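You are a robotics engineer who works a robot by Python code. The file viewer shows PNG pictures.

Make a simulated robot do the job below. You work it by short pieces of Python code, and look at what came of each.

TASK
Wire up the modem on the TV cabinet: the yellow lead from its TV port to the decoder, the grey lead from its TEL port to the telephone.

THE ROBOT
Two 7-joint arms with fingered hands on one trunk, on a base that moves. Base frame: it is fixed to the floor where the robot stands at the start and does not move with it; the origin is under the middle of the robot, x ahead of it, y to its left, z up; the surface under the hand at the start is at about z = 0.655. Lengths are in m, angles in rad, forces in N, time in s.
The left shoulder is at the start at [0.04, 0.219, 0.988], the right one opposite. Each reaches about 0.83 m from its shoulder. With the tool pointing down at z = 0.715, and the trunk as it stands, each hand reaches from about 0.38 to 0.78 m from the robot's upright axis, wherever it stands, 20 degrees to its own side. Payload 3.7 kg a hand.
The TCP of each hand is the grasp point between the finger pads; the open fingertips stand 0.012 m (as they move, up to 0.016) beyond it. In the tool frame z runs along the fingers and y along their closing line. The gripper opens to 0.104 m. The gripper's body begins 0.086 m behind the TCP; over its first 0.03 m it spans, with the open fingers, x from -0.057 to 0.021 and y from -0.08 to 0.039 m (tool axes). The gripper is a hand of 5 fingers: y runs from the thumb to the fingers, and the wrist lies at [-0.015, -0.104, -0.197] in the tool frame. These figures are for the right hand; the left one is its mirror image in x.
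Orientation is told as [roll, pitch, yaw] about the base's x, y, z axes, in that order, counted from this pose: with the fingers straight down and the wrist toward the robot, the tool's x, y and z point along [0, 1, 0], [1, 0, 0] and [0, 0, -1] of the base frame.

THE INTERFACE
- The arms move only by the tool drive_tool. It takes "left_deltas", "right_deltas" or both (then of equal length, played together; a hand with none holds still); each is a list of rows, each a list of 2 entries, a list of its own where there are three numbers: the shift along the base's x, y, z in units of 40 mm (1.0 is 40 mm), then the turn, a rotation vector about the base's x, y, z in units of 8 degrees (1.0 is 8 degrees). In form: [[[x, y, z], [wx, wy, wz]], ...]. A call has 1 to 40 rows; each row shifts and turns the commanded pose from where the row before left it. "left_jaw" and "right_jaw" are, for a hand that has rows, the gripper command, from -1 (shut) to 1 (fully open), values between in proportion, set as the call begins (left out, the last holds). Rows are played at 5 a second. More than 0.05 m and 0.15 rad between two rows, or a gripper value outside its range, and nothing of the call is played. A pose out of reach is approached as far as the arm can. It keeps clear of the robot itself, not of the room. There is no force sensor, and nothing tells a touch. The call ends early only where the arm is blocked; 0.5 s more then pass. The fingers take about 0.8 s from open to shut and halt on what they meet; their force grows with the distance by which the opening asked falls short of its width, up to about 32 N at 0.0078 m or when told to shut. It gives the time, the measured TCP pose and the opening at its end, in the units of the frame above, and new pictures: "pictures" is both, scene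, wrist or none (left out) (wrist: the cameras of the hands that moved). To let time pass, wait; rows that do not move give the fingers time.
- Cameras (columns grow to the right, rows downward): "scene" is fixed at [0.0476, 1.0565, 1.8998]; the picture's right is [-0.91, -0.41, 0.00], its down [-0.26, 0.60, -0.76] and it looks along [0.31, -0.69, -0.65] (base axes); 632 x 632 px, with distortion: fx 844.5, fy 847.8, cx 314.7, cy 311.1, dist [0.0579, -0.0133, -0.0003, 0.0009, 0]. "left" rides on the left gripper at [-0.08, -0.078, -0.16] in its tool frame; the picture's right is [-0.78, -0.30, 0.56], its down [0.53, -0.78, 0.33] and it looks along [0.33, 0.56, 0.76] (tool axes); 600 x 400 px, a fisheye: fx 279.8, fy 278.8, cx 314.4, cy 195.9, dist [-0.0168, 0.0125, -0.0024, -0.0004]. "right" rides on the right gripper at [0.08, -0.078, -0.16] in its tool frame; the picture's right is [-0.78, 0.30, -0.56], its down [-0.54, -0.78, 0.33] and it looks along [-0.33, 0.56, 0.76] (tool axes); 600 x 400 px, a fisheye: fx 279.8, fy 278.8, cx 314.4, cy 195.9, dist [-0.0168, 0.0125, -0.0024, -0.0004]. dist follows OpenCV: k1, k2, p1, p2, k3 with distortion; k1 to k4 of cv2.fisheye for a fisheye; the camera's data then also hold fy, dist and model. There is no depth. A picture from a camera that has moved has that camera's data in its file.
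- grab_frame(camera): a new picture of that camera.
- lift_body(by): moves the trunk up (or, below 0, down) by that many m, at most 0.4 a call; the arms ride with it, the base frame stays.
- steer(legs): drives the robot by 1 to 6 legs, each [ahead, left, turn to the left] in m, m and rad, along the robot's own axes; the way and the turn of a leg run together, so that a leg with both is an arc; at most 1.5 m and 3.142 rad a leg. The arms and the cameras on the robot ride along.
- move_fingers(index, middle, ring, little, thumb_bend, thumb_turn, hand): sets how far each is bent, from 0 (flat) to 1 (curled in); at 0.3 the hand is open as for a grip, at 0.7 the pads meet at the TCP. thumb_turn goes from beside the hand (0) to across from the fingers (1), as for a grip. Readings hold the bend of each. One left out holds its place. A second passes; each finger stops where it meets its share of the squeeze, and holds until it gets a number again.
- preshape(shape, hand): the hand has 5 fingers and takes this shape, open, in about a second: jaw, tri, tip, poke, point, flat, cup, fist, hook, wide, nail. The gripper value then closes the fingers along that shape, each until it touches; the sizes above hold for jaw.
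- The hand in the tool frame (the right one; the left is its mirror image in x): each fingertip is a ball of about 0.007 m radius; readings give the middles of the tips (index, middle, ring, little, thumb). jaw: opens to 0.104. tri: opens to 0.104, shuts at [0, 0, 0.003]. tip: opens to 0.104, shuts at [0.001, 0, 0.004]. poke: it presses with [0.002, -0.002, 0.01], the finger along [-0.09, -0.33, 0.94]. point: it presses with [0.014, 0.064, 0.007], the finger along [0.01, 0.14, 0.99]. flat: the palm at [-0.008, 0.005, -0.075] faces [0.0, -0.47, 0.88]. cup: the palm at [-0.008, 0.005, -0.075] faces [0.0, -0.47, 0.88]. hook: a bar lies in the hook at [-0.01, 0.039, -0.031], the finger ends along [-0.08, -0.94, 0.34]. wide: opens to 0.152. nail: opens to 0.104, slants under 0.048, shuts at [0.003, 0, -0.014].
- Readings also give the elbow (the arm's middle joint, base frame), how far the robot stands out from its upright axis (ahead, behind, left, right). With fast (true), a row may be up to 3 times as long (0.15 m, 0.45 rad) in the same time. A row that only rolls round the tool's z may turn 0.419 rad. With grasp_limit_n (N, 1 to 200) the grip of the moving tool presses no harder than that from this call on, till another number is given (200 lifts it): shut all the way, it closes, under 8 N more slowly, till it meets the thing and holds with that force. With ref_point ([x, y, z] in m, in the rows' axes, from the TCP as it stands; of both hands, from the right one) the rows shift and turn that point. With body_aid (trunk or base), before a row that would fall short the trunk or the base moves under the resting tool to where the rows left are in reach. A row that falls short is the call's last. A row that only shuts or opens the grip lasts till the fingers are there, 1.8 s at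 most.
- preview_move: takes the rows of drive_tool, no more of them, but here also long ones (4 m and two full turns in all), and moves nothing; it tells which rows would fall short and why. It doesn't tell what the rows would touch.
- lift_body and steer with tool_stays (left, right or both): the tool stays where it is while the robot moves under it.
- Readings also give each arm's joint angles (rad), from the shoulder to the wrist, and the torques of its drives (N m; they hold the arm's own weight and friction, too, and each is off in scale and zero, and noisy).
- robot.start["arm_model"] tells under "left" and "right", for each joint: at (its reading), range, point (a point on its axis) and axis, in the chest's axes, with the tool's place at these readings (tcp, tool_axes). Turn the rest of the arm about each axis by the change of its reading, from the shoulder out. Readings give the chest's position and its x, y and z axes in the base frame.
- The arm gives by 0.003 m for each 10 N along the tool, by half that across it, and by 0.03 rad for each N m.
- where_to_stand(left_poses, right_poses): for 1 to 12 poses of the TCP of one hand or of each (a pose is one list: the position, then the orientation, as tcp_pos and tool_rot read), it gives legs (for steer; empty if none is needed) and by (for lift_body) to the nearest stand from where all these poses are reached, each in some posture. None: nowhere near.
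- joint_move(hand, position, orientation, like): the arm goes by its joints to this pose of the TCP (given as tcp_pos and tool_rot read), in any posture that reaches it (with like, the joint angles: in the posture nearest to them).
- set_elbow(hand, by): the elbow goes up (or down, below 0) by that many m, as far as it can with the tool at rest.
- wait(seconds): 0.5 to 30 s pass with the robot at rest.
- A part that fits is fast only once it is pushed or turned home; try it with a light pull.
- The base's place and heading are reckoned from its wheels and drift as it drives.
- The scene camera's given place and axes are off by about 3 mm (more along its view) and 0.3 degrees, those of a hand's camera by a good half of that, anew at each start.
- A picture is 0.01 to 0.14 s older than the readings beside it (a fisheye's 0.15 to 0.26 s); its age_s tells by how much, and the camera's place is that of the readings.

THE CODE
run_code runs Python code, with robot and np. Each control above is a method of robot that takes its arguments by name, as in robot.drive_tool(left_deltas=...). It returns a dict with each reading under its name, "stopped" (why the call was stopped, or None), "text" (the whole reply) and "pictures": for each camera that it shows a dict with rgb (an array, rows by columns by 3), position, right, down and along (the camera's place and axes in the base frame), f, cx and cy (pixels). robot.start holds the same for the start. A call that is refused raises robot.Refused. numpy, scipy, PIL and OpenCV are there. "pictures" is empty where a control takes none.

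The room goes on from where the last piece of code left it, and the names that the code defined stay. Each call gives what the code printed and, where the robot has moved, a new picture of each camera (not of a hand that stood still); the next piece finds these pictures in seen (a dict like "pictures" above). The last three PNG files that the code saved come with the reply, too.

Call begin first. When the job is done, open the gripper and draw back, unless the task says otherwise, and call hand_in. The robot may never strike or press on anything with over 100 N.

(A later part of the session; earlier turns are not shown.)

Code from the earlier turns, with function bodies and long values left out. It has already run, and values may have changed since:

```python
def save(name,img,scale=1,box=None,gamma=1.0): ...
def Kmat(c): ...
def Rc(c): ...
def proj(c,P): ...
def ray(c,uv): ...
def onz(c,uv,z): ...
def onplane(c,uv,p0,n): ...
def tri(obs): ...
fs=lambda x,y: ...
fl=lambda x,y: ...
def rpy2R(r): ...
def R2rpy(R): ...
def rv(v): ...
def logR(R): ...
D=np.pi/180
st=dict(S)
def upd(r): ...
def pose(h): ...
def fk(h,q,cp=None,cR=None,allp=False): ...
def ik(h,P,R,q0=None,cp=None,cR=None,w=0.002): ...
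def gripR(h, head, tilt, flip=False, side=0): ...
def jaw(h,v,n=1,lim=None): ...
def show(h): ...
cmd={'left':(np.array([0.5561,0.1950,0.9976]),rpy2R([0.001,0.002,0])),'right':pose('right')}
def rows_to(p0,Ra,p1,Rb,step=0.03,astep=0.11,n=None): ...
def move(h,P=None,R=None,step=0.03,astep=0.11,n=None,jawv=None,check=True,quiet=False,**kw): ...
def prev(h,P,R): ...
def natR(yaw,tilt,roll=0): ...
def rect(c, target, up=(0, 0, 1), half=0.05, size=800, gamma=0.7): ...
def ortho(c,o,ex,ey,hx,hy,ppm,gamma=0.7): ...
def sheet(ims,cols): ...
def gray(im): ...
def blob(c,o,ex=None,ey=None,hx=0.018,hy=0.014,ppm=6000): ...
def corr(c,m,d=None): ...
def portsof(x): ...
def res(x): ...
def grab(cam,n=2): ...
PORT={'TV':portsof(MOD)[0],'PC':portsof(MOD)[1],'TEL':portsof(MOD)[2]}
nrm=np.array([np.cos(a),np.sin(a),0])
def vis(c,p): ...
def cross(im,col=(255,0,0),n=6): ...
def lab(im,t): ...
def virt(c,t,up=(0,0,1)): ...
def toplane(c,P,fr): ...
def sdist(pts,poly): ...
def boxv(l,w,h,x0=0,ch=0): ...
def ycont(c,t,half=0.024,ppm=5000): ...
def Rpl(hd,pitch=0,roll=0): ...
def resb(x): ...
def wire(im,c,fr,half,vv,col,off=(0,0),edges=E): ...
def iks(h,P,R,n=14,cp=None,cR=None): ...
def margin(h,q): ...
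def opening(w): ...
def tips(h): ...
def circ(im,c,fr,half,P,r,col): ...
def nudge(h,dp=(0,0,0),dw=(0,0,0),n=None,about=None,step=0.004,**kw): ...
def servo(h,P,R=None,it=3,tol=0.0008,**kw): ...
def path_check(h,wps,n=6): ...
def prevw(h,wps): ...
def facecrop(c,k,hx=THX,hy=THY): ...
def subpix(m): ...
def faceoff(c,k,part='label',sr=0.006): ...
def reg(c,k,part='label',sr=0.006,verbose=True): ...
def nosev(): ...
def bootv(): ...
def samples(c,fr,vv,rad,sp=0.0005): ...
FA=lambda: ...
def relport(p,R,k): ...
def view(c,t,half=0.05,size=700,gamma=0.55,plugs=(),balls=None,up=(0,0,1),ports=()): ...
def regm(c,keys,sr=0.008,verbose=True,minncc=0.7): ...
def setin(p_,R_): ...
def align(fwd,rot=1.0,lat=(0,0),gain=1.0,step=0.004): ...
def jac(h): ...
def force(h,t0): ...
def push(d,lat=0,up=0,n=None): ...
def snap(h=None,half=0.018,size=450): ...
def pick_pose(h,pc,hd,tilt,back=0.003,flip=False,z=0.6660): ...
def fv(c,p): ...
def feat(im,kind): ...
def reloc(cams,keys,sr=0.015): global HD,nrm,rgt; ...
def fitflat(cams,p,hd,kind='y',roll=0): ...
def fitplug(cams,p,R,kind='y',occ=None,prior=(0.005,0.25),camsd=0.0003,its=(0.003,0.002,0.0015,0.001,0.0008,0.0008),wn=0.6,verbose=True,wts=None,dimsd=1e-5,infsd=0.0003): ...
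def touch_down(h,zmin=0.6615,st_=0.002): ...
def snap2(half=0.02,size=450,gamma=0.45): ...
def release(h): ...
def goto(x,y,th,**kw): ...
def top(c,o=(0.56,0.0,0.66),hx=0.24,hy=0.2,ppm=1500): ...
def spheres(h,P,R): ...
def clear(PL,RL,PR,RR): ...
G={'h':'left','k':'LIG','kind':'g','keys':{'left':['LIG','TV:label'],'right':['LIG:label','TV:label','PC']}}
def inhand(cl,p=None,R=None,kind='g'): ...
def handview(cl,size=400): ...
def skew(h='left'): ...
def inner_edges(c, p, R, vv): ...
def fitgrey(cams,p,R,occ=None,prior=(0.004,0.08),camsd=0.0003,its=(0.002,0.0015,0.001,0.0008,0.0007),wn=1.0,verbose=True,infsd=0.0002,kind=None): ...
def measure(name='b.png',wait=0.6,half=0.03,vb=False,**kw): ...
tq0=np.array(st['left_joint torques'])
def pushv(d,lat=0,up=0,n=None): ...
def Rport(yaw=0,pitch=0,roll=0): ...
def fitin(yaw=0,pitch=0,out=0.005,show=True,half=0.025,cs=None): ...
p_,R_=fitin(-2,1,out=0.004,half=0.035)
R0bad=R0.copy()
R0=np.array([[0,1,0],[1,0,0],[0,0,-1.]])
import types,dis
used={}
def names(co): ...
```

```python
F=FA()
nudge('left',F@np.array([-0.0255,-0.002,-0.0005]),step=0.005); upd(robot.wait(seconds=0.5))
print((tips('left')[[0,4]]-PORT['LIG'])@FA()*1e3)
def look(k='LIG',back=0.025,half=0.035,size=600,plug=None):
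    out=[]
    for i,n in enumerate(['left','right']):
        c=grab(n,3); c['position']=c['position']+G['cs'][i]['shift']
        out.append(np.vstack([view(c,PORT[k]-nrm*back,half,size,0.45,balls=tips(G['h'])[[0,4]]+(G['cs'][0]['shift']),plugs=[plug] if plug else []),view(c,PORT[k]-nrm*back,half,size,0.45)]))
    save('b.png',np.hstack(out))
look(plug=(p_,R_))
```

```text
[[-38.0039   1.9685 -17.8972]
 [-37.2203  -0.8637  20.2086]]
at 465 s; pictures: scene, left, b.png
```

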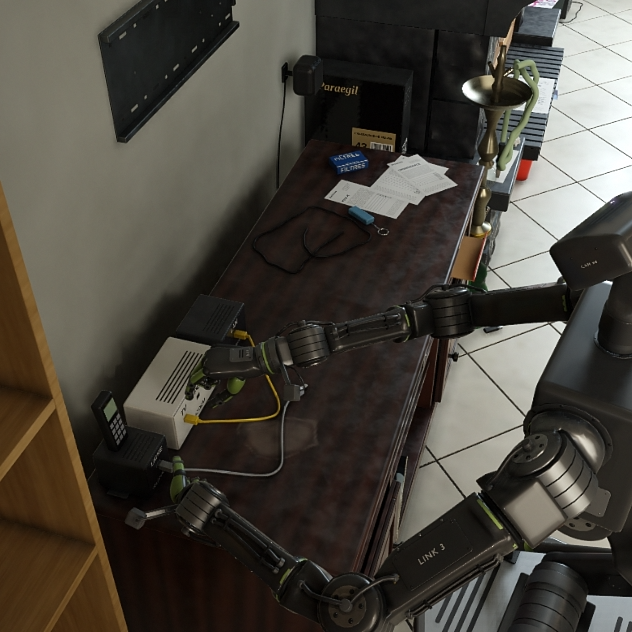

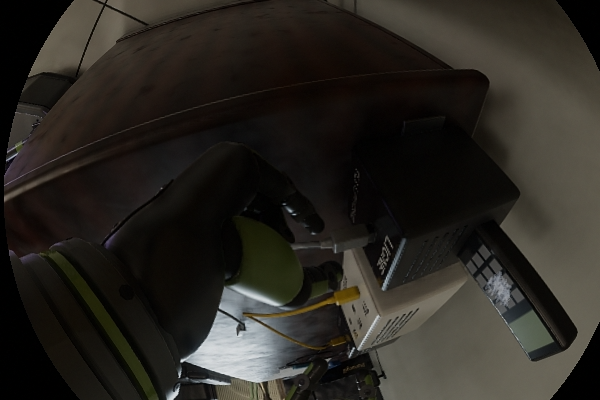

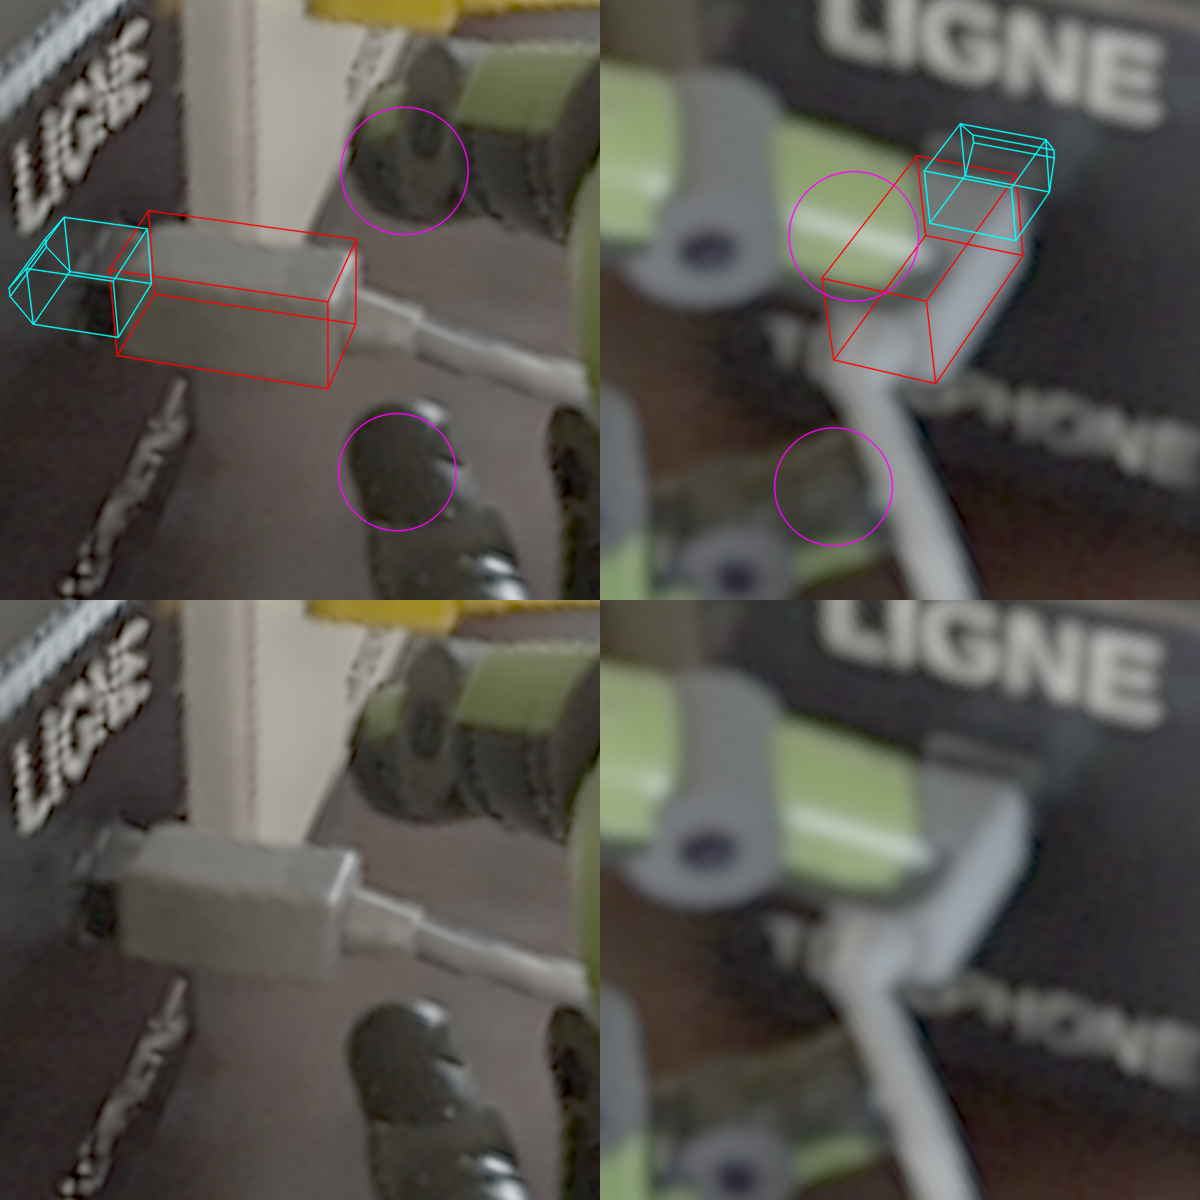

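```python
nudge('left',F@np.array([0.0005,0.0005,-0.0008]),step=0.002)
jaw('left',opening(0.010),4,lim=10); upd(robot.wait(seconds=0.5))
print(st['left_width'],(tips('left')[[0,4]]-PORT['LIG'])@FA()*1e3)
look(plug=(p_,R_))
```

```text
0.0089 [[-35.6982   2.7886 -13.5697]
 [-37.3284   0.9007  12.3077]]
at 467 s; pictures: scene, left, b.png
```

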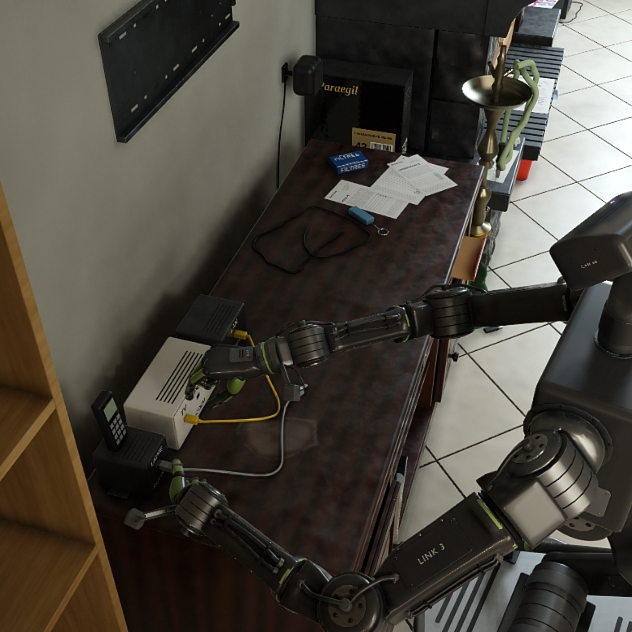

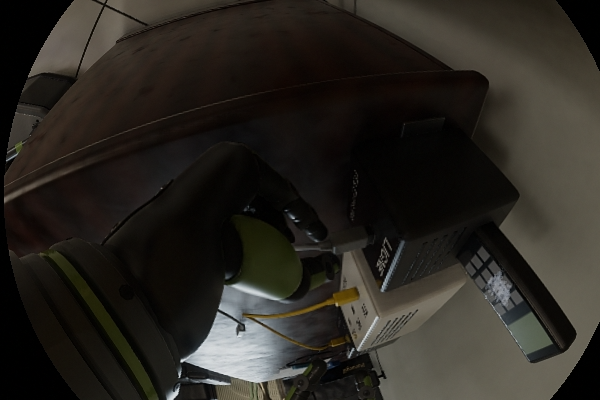

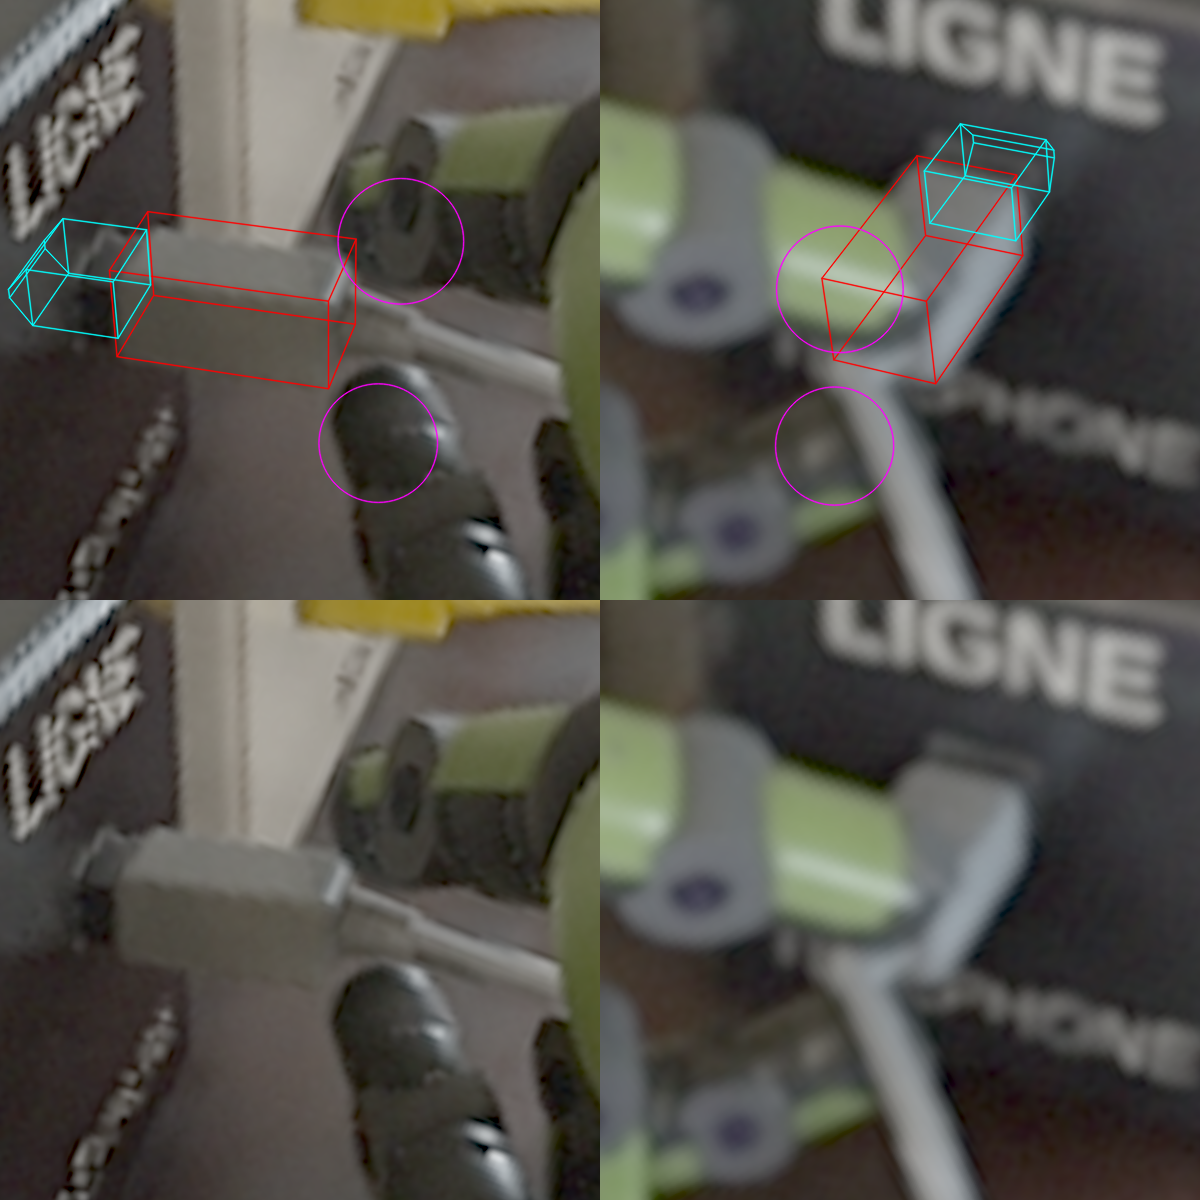

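```python
jaw('left',-1,5,lim=12); upd(robot.wait(seconds=0.5))
print(st['left_width'],(tips('left')[[0,4]]-PORT['LIG'])@FA()*1e3, skew('left'))
tq0=np.array(st['left_joint torques'])
look(plug=(p_,R_))
```

```text
0.0002 [[-34.8018   1.9658  -8.8607]
 [-36.6821  -0.159    7.1384]] 0.002
at 469 s; pictures: scene, left, b.png
```

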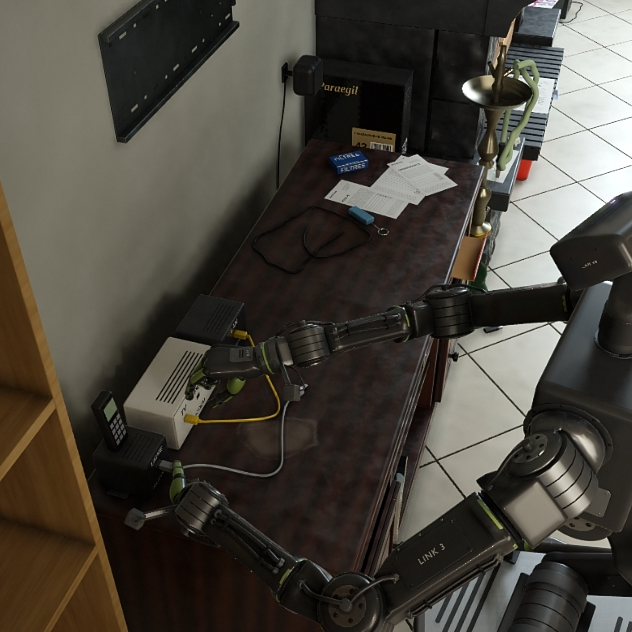

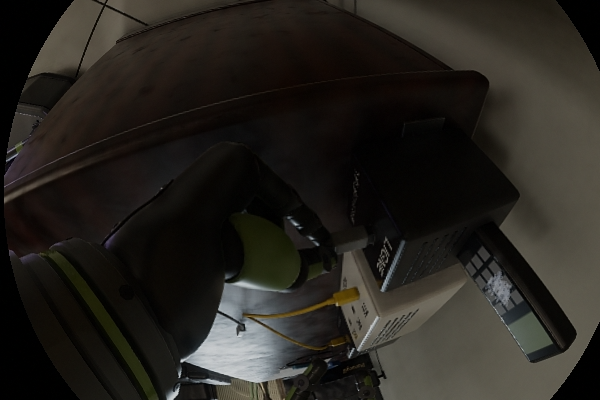

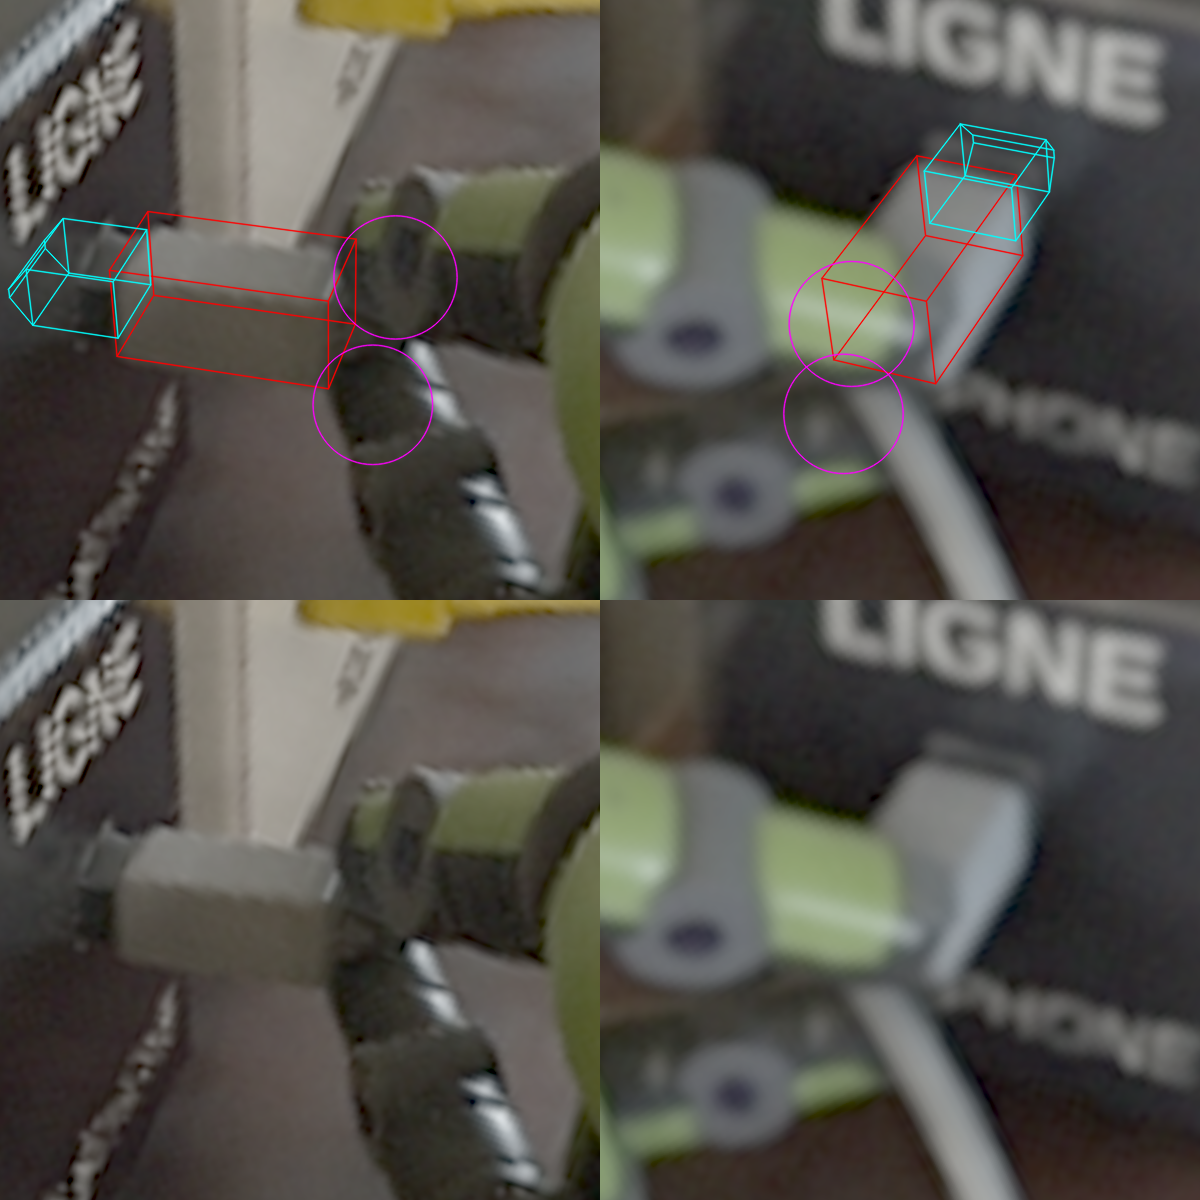

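```python
jaw('left',-1,2,lim=20)
ims=[]
for i in range(4):
    pushv(0.002); ims.append(snap2(0.032,400))
save('b.png',np.hstack(ims))
```

```text
push 0.002 pos [-39.    3.8  -1. ] lag [ 0.7 -1.4 -0.9] F [2.8 1.1 0.3] w 0.0002 stopped None
  push 0.002 pos [-38.9   3.4  -1.2] lag [-1.1 -1.8 -1.1] F [ 8.5  1.4 -1.3] w 0.0002 stopped None
  push 0.002 pos [-38.4   3.3  -1.4] lag [-2.7 -1.8 -1.3] F [14.5  0.5 -1.9] w 0.0002 stopped None
  push 0.002 pos [-37.2   1.9  -2.8] lag [-3.5 -3.3 -2.7] F [19.8  0.4 -3.1] w 0.0002 stopped None
at 473 s; pictures: scene, left, b.png
```

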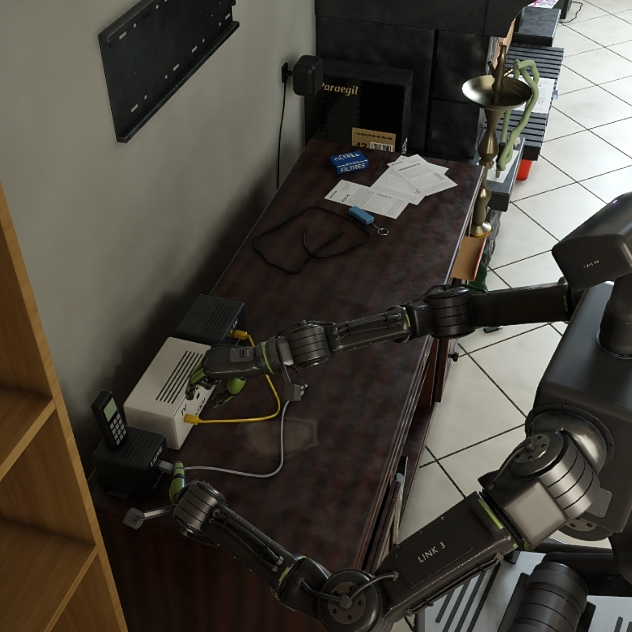

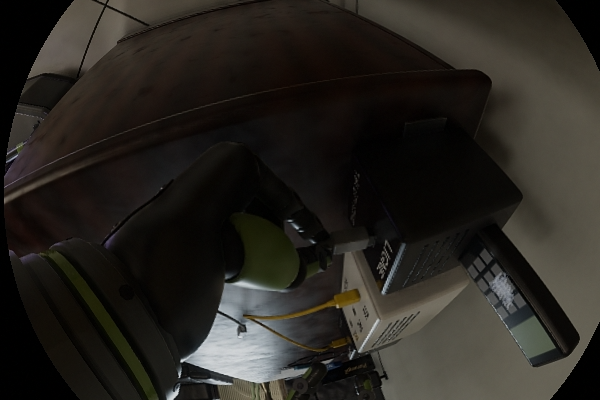

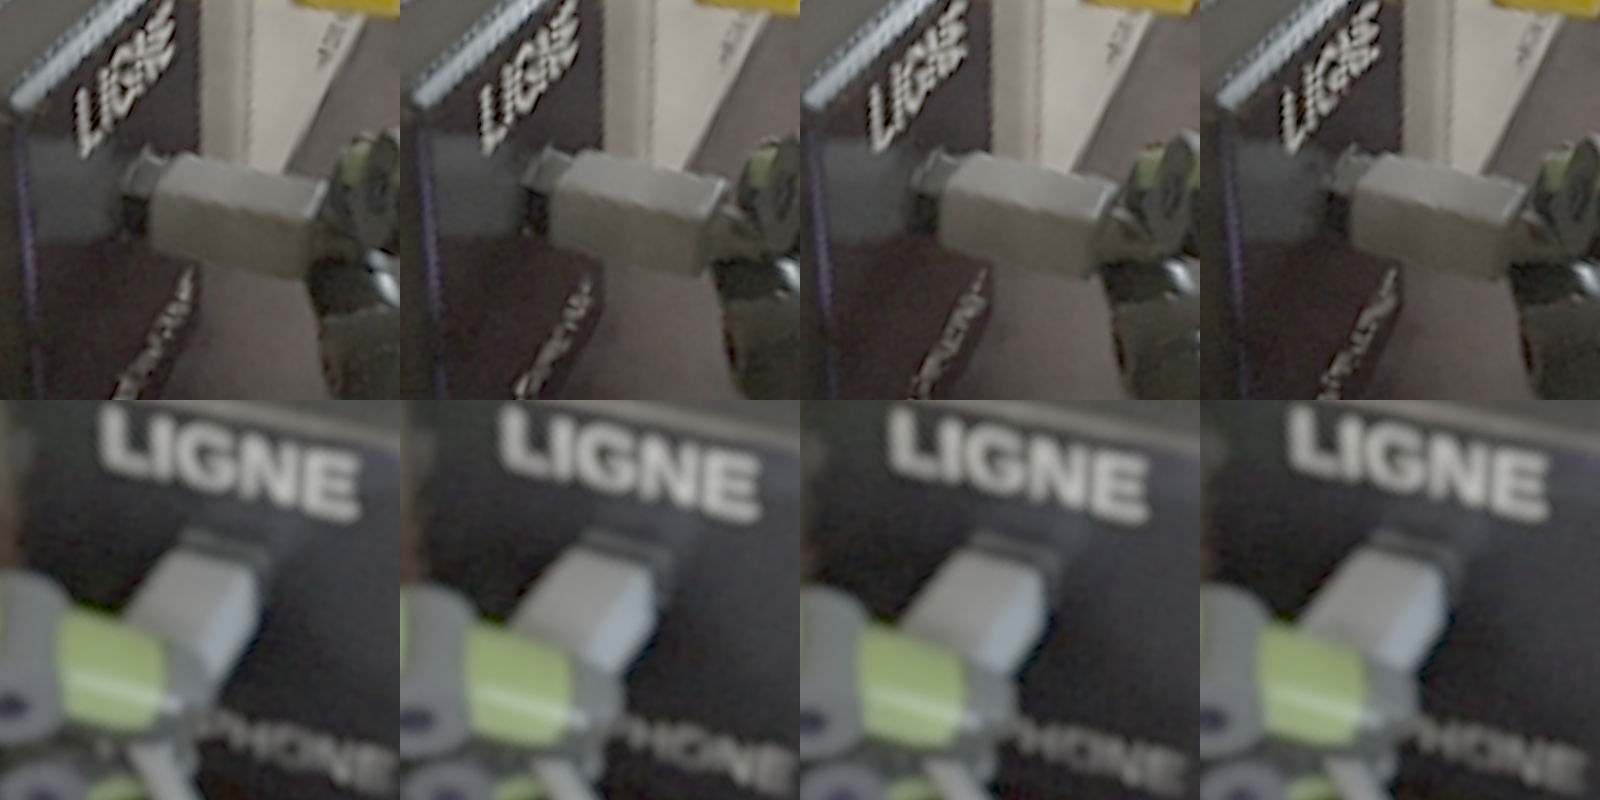

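```python
ims=[]
for i in range(2):
    pushv(0.002,lat=0.0007,up=0.0007); ims.append(snap2(0.032,500))
    print((tips('left')[[0,4]]-PORT['LIG'])@FA()*1e3)
save('b.png',np.hstack(ims))
```

```text
push 0.002 pos [-36.8   2.   -3.2] lag [-5.1 -3.9 -3.8] F [25.7  0.6 -4.1] w 0.0002 stopped None
[[-34.4565  -0.0672  -9.0163]
 [-38.2272  -3.35     2.3931]]
!! off time_s: 474.3
left_tcp_pos: [0.6742, 0.2793, 0.7028]
left_tool_rot: [-0.352, 1.457, 1.92]
left_width: 0.0002
left_shape: tip
left_bend: [0.7, 1.0, 1.0, 1.0, 0.7, 1.0]
left_fingertips: [[-0.0006, 0.0055, 0.0036], [0.0092, -0.0025, -0.0597], [0.025, -0.0038, -0.0659], [0.0373, -0.0052, -0.0714], [0.0039, -0.0061, 0.003]]
left_joint angles: [0.84, 0.812, -0.826, 1.18, 1.597, -0.873, 2.323]
left_joint
  push 0.002 pos [-36.9   3.1  -2.7] lag [0. 0. 0.] F [29.   1.7 -4.7] w 0.0002 stopped None
[[-34.555    1.05    -8.5247]
 [-38.31    -2.2393   2.8881]]
at 474 s; pictures: scene, b.png
```

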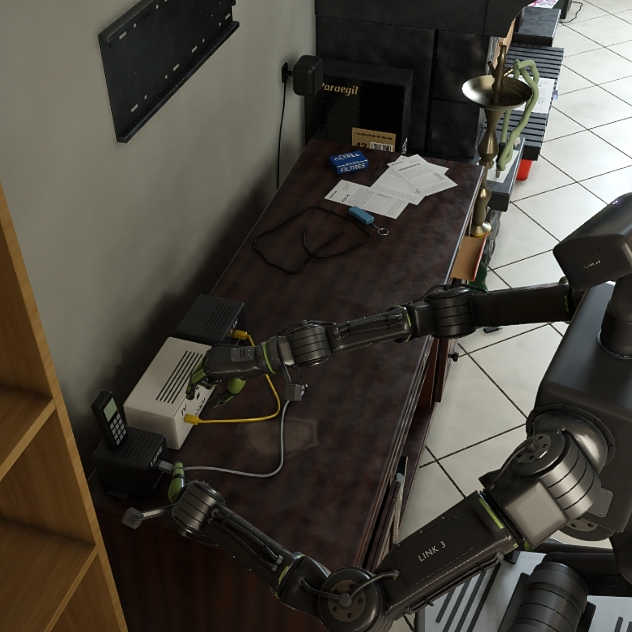

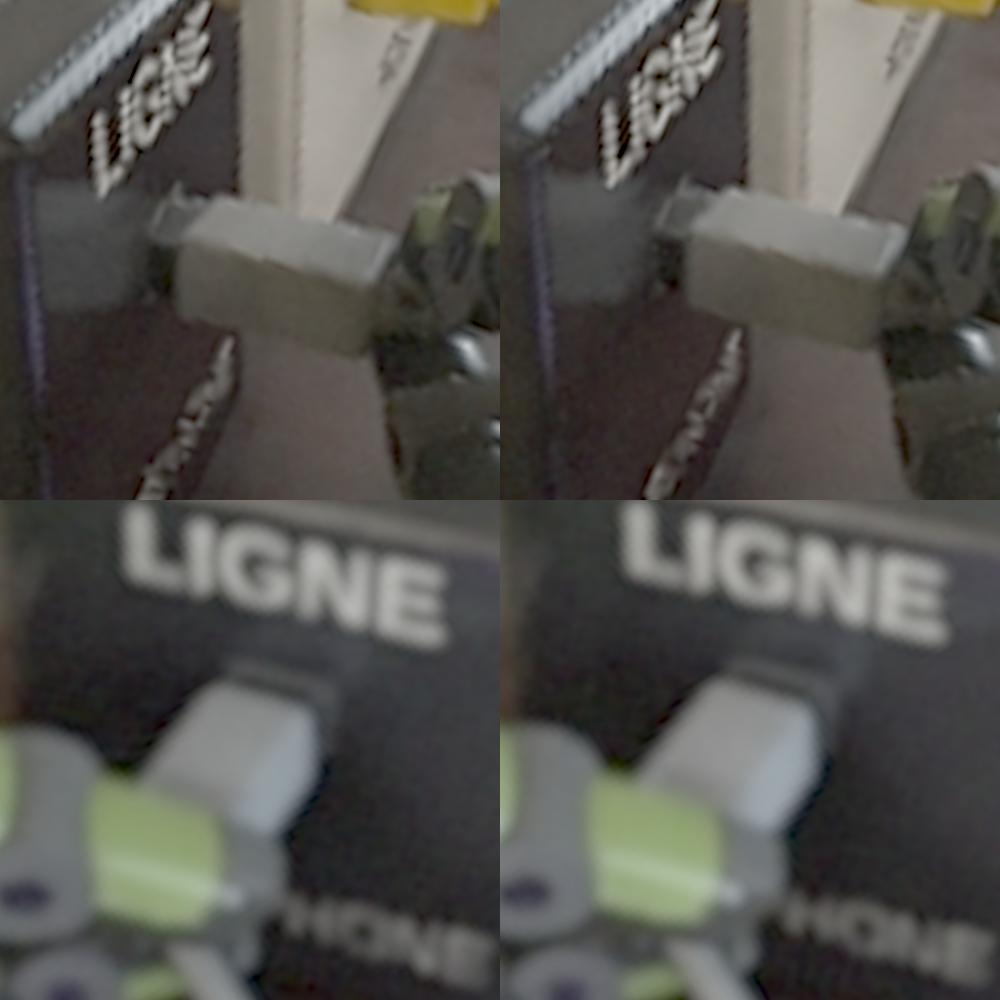

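```python
F=FA()
cmd['left']=(PORT['LIG']+F@np.array([-0.0297,0.0066,0.0013]),cmd['left'][1])
_mv=move
def move(h,P=None,R=None,step=0.03,astep=0.11,n=None,jawv=None,check=True,quiet=False,**kw):
    p0,Ra=cmd[h]; P=p0 if P is None else np.array(P,float); R=Ra if R is None else R
    rows=rows_to(p0,Ra,P,R,step,astep,n)
    for i in range(0,len(rows),40):
        a={h+'_deltas':rows[i:i+40]}
        if jawv is not None: a[h+'_jaw']=jawv
        r=upd(robot.drive_tool(**a,**kw))
        if r.get('stopped'): break
    cmd[h]=(P,R); p,Rm=pose(h); e=p-P; er=logR(Rm@R.T)
    if r.get('stopped') or np.linalg.norm(e)>0.013 or np.linalg.norm(er)>0.06:
        print('!! off',np.round(e*1e3,1),np.round(er/D,1),r.get('stopped')); cmd[h]=(p,Rm)
    if not quiet: print(h,'at',p,'err mm',np.round(e*1e3,1),'deg',np.round(er/D,2),'q',np.round(st[h+'_joint angles'],2),'elb',st[h+'_elbow'])
    return r
pushv(-0.002)
def fitin(yaw=0,pitch=0,out=0.004,show=True,half=0.028,cs=None):
    h=G['h']; k=G['k']
    if cs is None:
        cs=[]
        for i,n in enumerate(['left','right']):
            c=grab(n,4); c['position']=c['position']+G['cs'][i]['shift']
            try: c=regm(c,[k+':label'],sr=0.004,verbose=False,minncc=0.6)
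            except Exception as e: print(e)
            cs.append(c)
    G['cs2']=cs
    p,Rt=pose(h); th=tips(h)[4]; Rs=Rport(yaw,pitch)
    pp=PORT[k]+nrm*0.003-Rs[:,0]*(0.0129+out+0.003)
    p_,R_=fitgrey(cs,pp,Rs,occ=[(th+Rt[:,2]*0.003,0.009),(th-Rt[:,2]*0.01-Rt[:,1]*0.006,0.01),(th-Rt[:,2]*0.02-Rt[:,1]*0.008,0.011)],wn=0,prior=(0.002,0.15),its=(0.0012,0.001,0.0008,0.0007),camsd=0.0008,verbose=False)
    relport(p_,R_,k)
    if show: save('b.png',np.vstack([np.hstack([view(c,PORT[k]-nrm*0.014,half,600,0.45,plugs=pl,ports=po) for c in cs]) for pl,po in (([(p_,R_)],[PORT[k]]),([],[]))]))
    return p_,R_
_=fitin(0,5); _=fitin(-4,2,cs=G['cs2'],show=False); _=fitin(4,8,cs=G['cs2'],show=False)
```

```text
push -0.002 pos [-37.2   3.2  -2.3] lag [-5.5 -3.4 -3.6] F [20.5  3.5 -2. ] w 0.0002 stopped None
LIG tip fwd/left/up mm [ 8.96 -1.2   0.34] yaw -5.1 pitch(up) 4.1 roll -2.6
LIG tip fwd/left/up mm [ 8.72 -1.27  0.37] yaw -6.7 pitch(up) 3.2 roll -2.4
LIG tip fwd/left/up mm [9.56 1.31 1.65] yaw 3.9 pitch(up) 9.3 roll -2.2
at 475 s; pictures: scene, b.png
```

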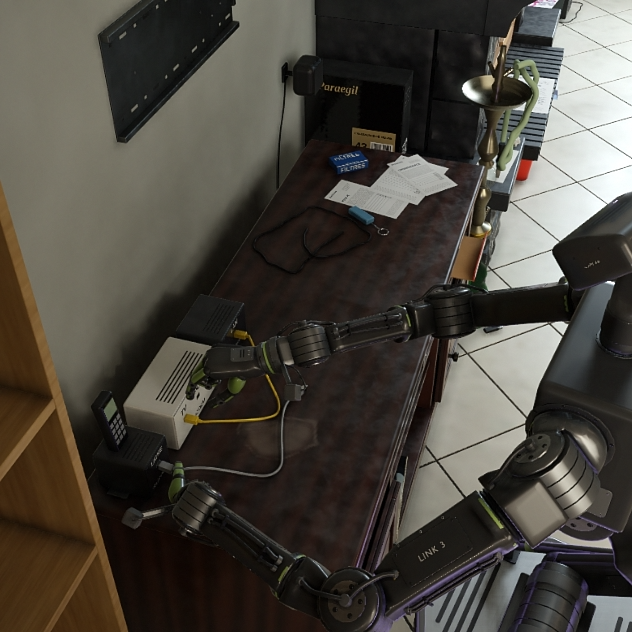

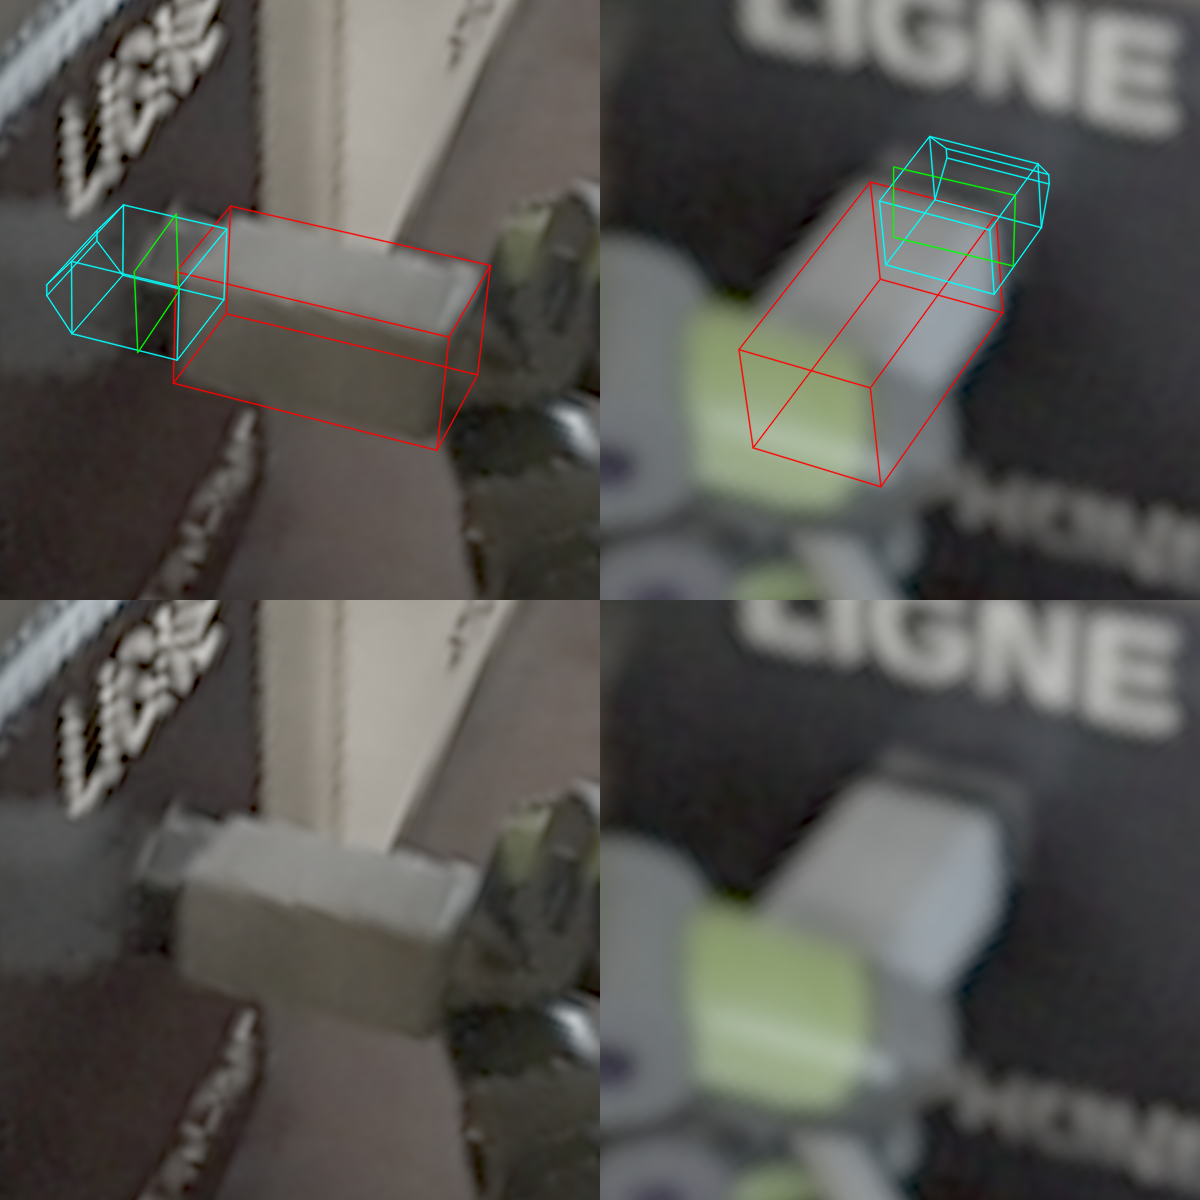

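```python
ims=[]
for i in range(4):
    pushv(0.0003,lat=-0.001,up=0.0013,n=3); ims.append(snap2(0.028,400))
print((tips('left')[[0,4]]-PORT['LIG'])@FA()*1e3)
save('b.png',np.hstack(ims))
```

```text
push 0.0003 pos [-37.1   3.1  -2.2] lag [-5.7 -2.5 -4.8] F [22.3  2.1 -1.8] w 0.0002 stopped None
  push 0.0003 pos [-37.6   2.4   0.6] lag [-6.5 -2.2 -3.3] F [23.5  0.1 -1.8] w 0.0002 stopped None
  push 0.0003 pos [-34.4  -0.3   0.8] lag [-3.6 -3.9 -4.4] F [12.6  1.6  1.6] w 0.0002 stopped None
  push 0.0003 pos [-34.6  -0.3   0.5] lag [-4.1 -2.9 -6. ] F [16.4  0.5  1.5] w 0.0002 stopped None
[[-32.1893  -2.291   -5.3291]
 [-35.9127  -5.6369   6.0775]]
at 478 s; pictures: scene, left, b.png
```

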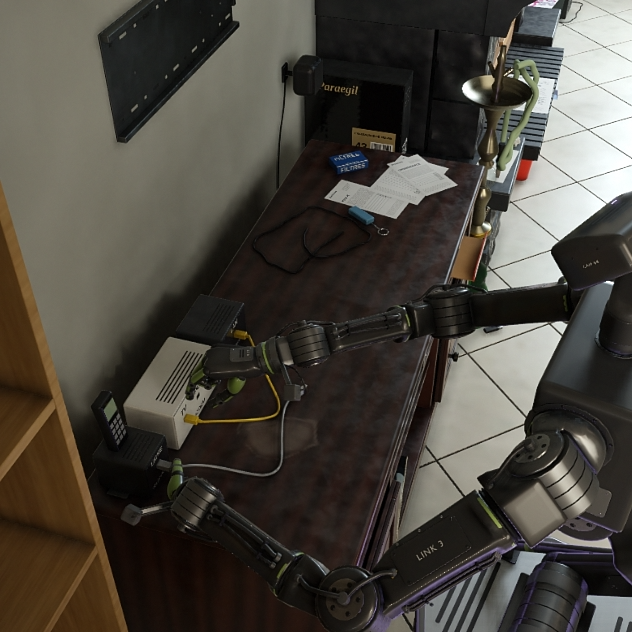

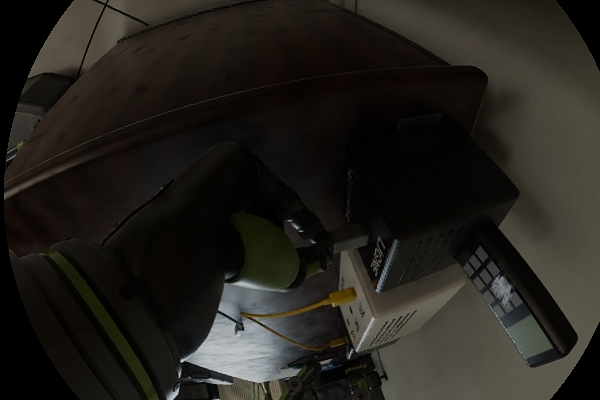

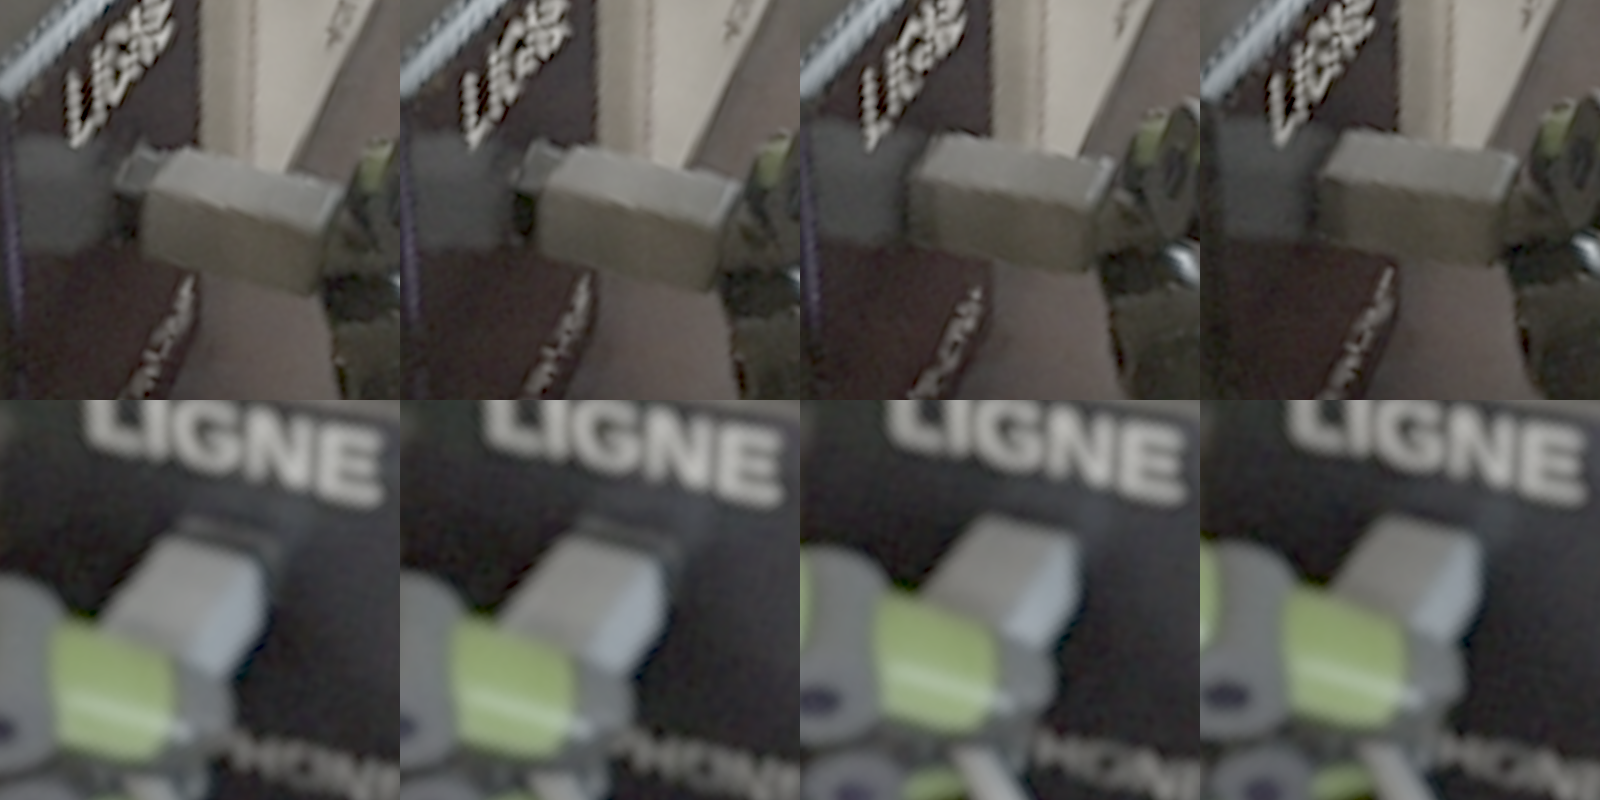

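```python
pushv(0.0015,up=-0.002,lat=0.0005)
im0=snap2(0.028,400)
pushv(-0.004,up=-0.003,lat=-0.001)
pushv(-0.006,up=-0.001,lat=0.001)
jaw('left',opening(0.024),5,lim=200); upd(robot.wait(seconds=0.5))
print((tips('left')[[0,4]]-PORT['LIG'])@FA()*1e3)
p_,R_=fitin(0,0,out=0.0)
```

```text
push 0.0015 pos [-34.2  -0.7   0. ] lag [-5.2 -3.8 -4.5] F [21.2  1.  -2.5] w 0.0002 stopped None
  push -0.004 pos [-33.9  -0.2   0.1] lag [-0.9 -2.3 -1.4] F [13.5  2.4 -3.6] w 0.0002 stopped None
  push -0.006 pos [-35.5   0.4   0.2] lag [ 3.5 -2.7 -0.3] F [-5.1  3.1  2.1] w 0.0002 stopped None
[[-33.7087   1.2611 -19.1922]
 [-33.5525  -2.1909  20.0663]]
LIG tip fwd/left/up mm [13.63 -0.75  0.7 ] yaw -1.6 pitch(up) 2.1 roll -2.5
at 484 s; pictures: scene, left, b.png
```

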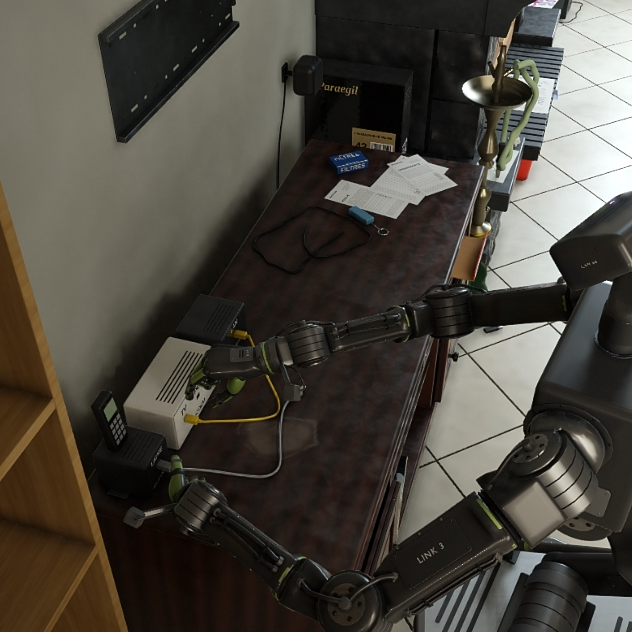

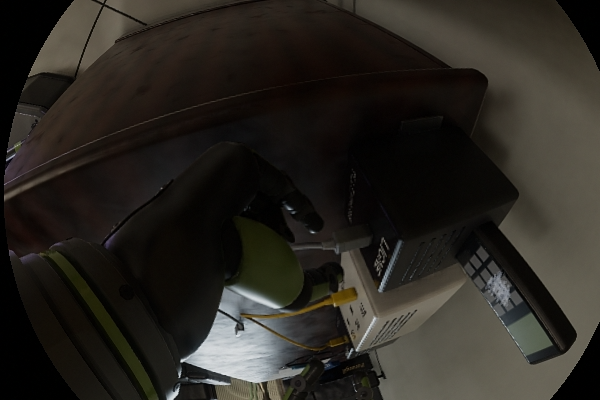

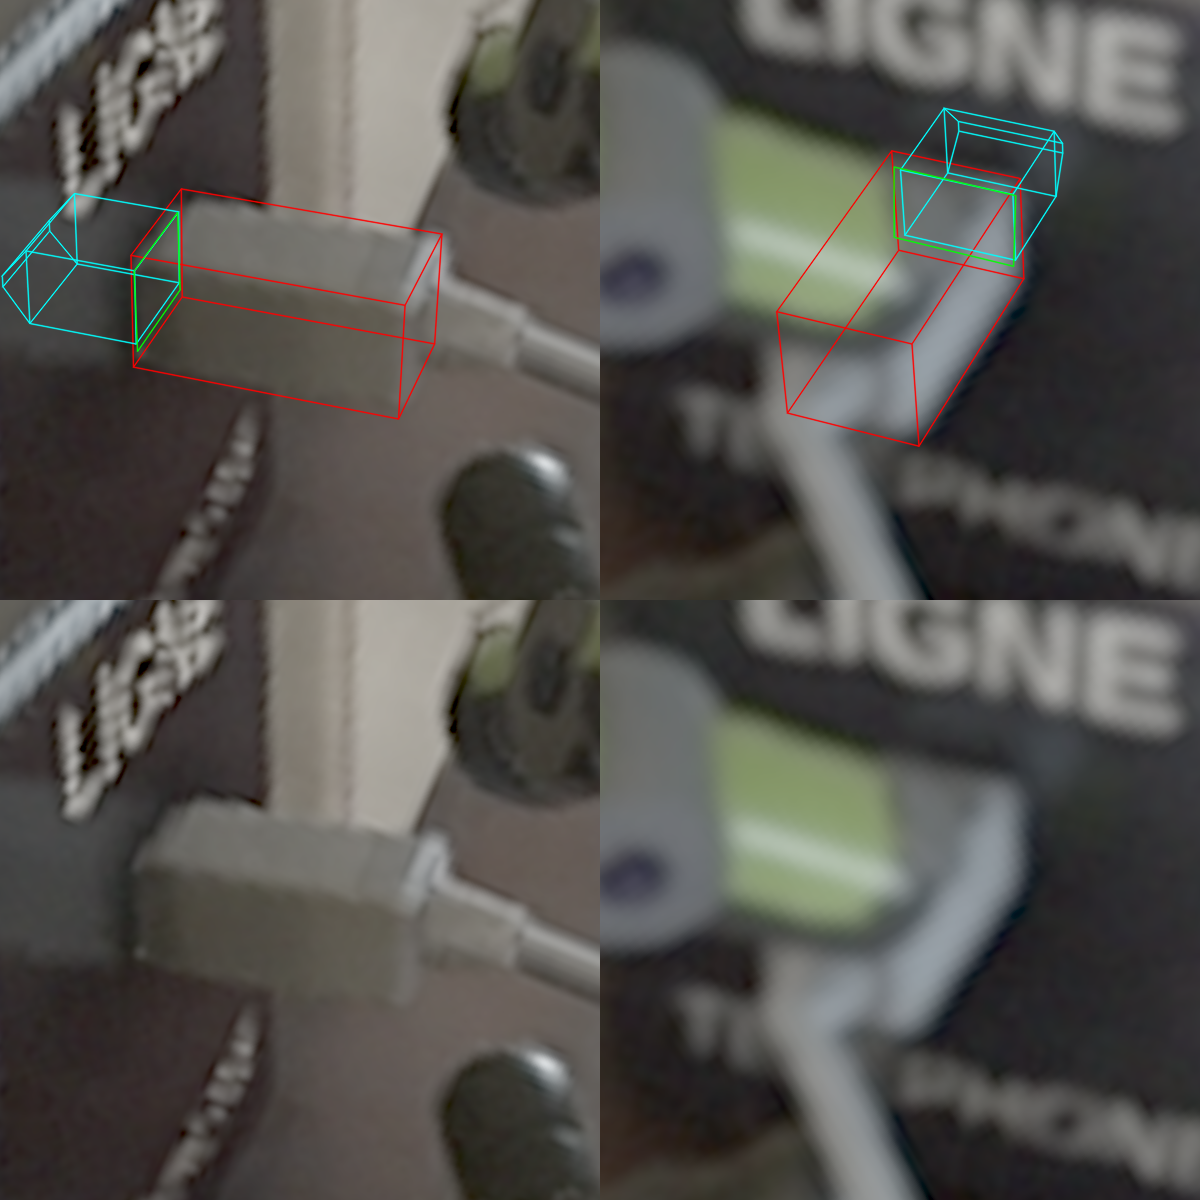

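```python
F=FA()
nudge('left',F@np.array([0.0155,0.003,-0.0005]),step=0.004); upd(robot.wait(seconds=0.5))
print((tips('left')[[0,4]]-PORT['LIG'])@FA()*1e3)
jaw('left',-1,6,lim=18); upd(robot.wait(seconds=0.5)); tq0=np.array(st['left_joint torques'])
print((tips('left')[[0,4]]-PORT['LIG'])@FA()*1e3)
ims=[snap2(0.028,400)]
pushv(-0.003); ims.append(snap2(0.028,400))
pushv(-0.0025); ims.append(snap2(0.028,400))
pushv(0.009); ims.append(snap2(0.028,400))
pushv(-0.0035)
save('b.png',np.hstack(ims))
```

```text
[[-19.3422   2.1474 -19.3956]
 [-19.1728  -1.3816  19.856 ]]
[[-18.7884   2.3104  -8.6179]
 [-19.5942  -0.2675  13.0478]]
  push -0.003 pos [-21.6   3.6   0.6] lag [ 4.9 -2.5  0.6] F [-7.   1.6  1.8] w 0.0068 stopped None
  push -0.0025 pos [-24.2   5.    0.8] lag [ 4.8 -1.1  0.8] F [-11.9   1.5   2.9] w 0.0068 stopped None
  push 0.009 pos [-20.2   5.5  -0.4] lag [-0.2 -0.6 -0.4] F [10.3 -1.3 -1.9] w 0.0067 stopped None
  push -0.0035 pos [-21.3   3.7  -1.6] lag [ 2.2 -2.4 -1.6] F [0.6 0.1 0.6] w 0.0067 stopped None
at 494 s; pictures: scene, left, b.png
```

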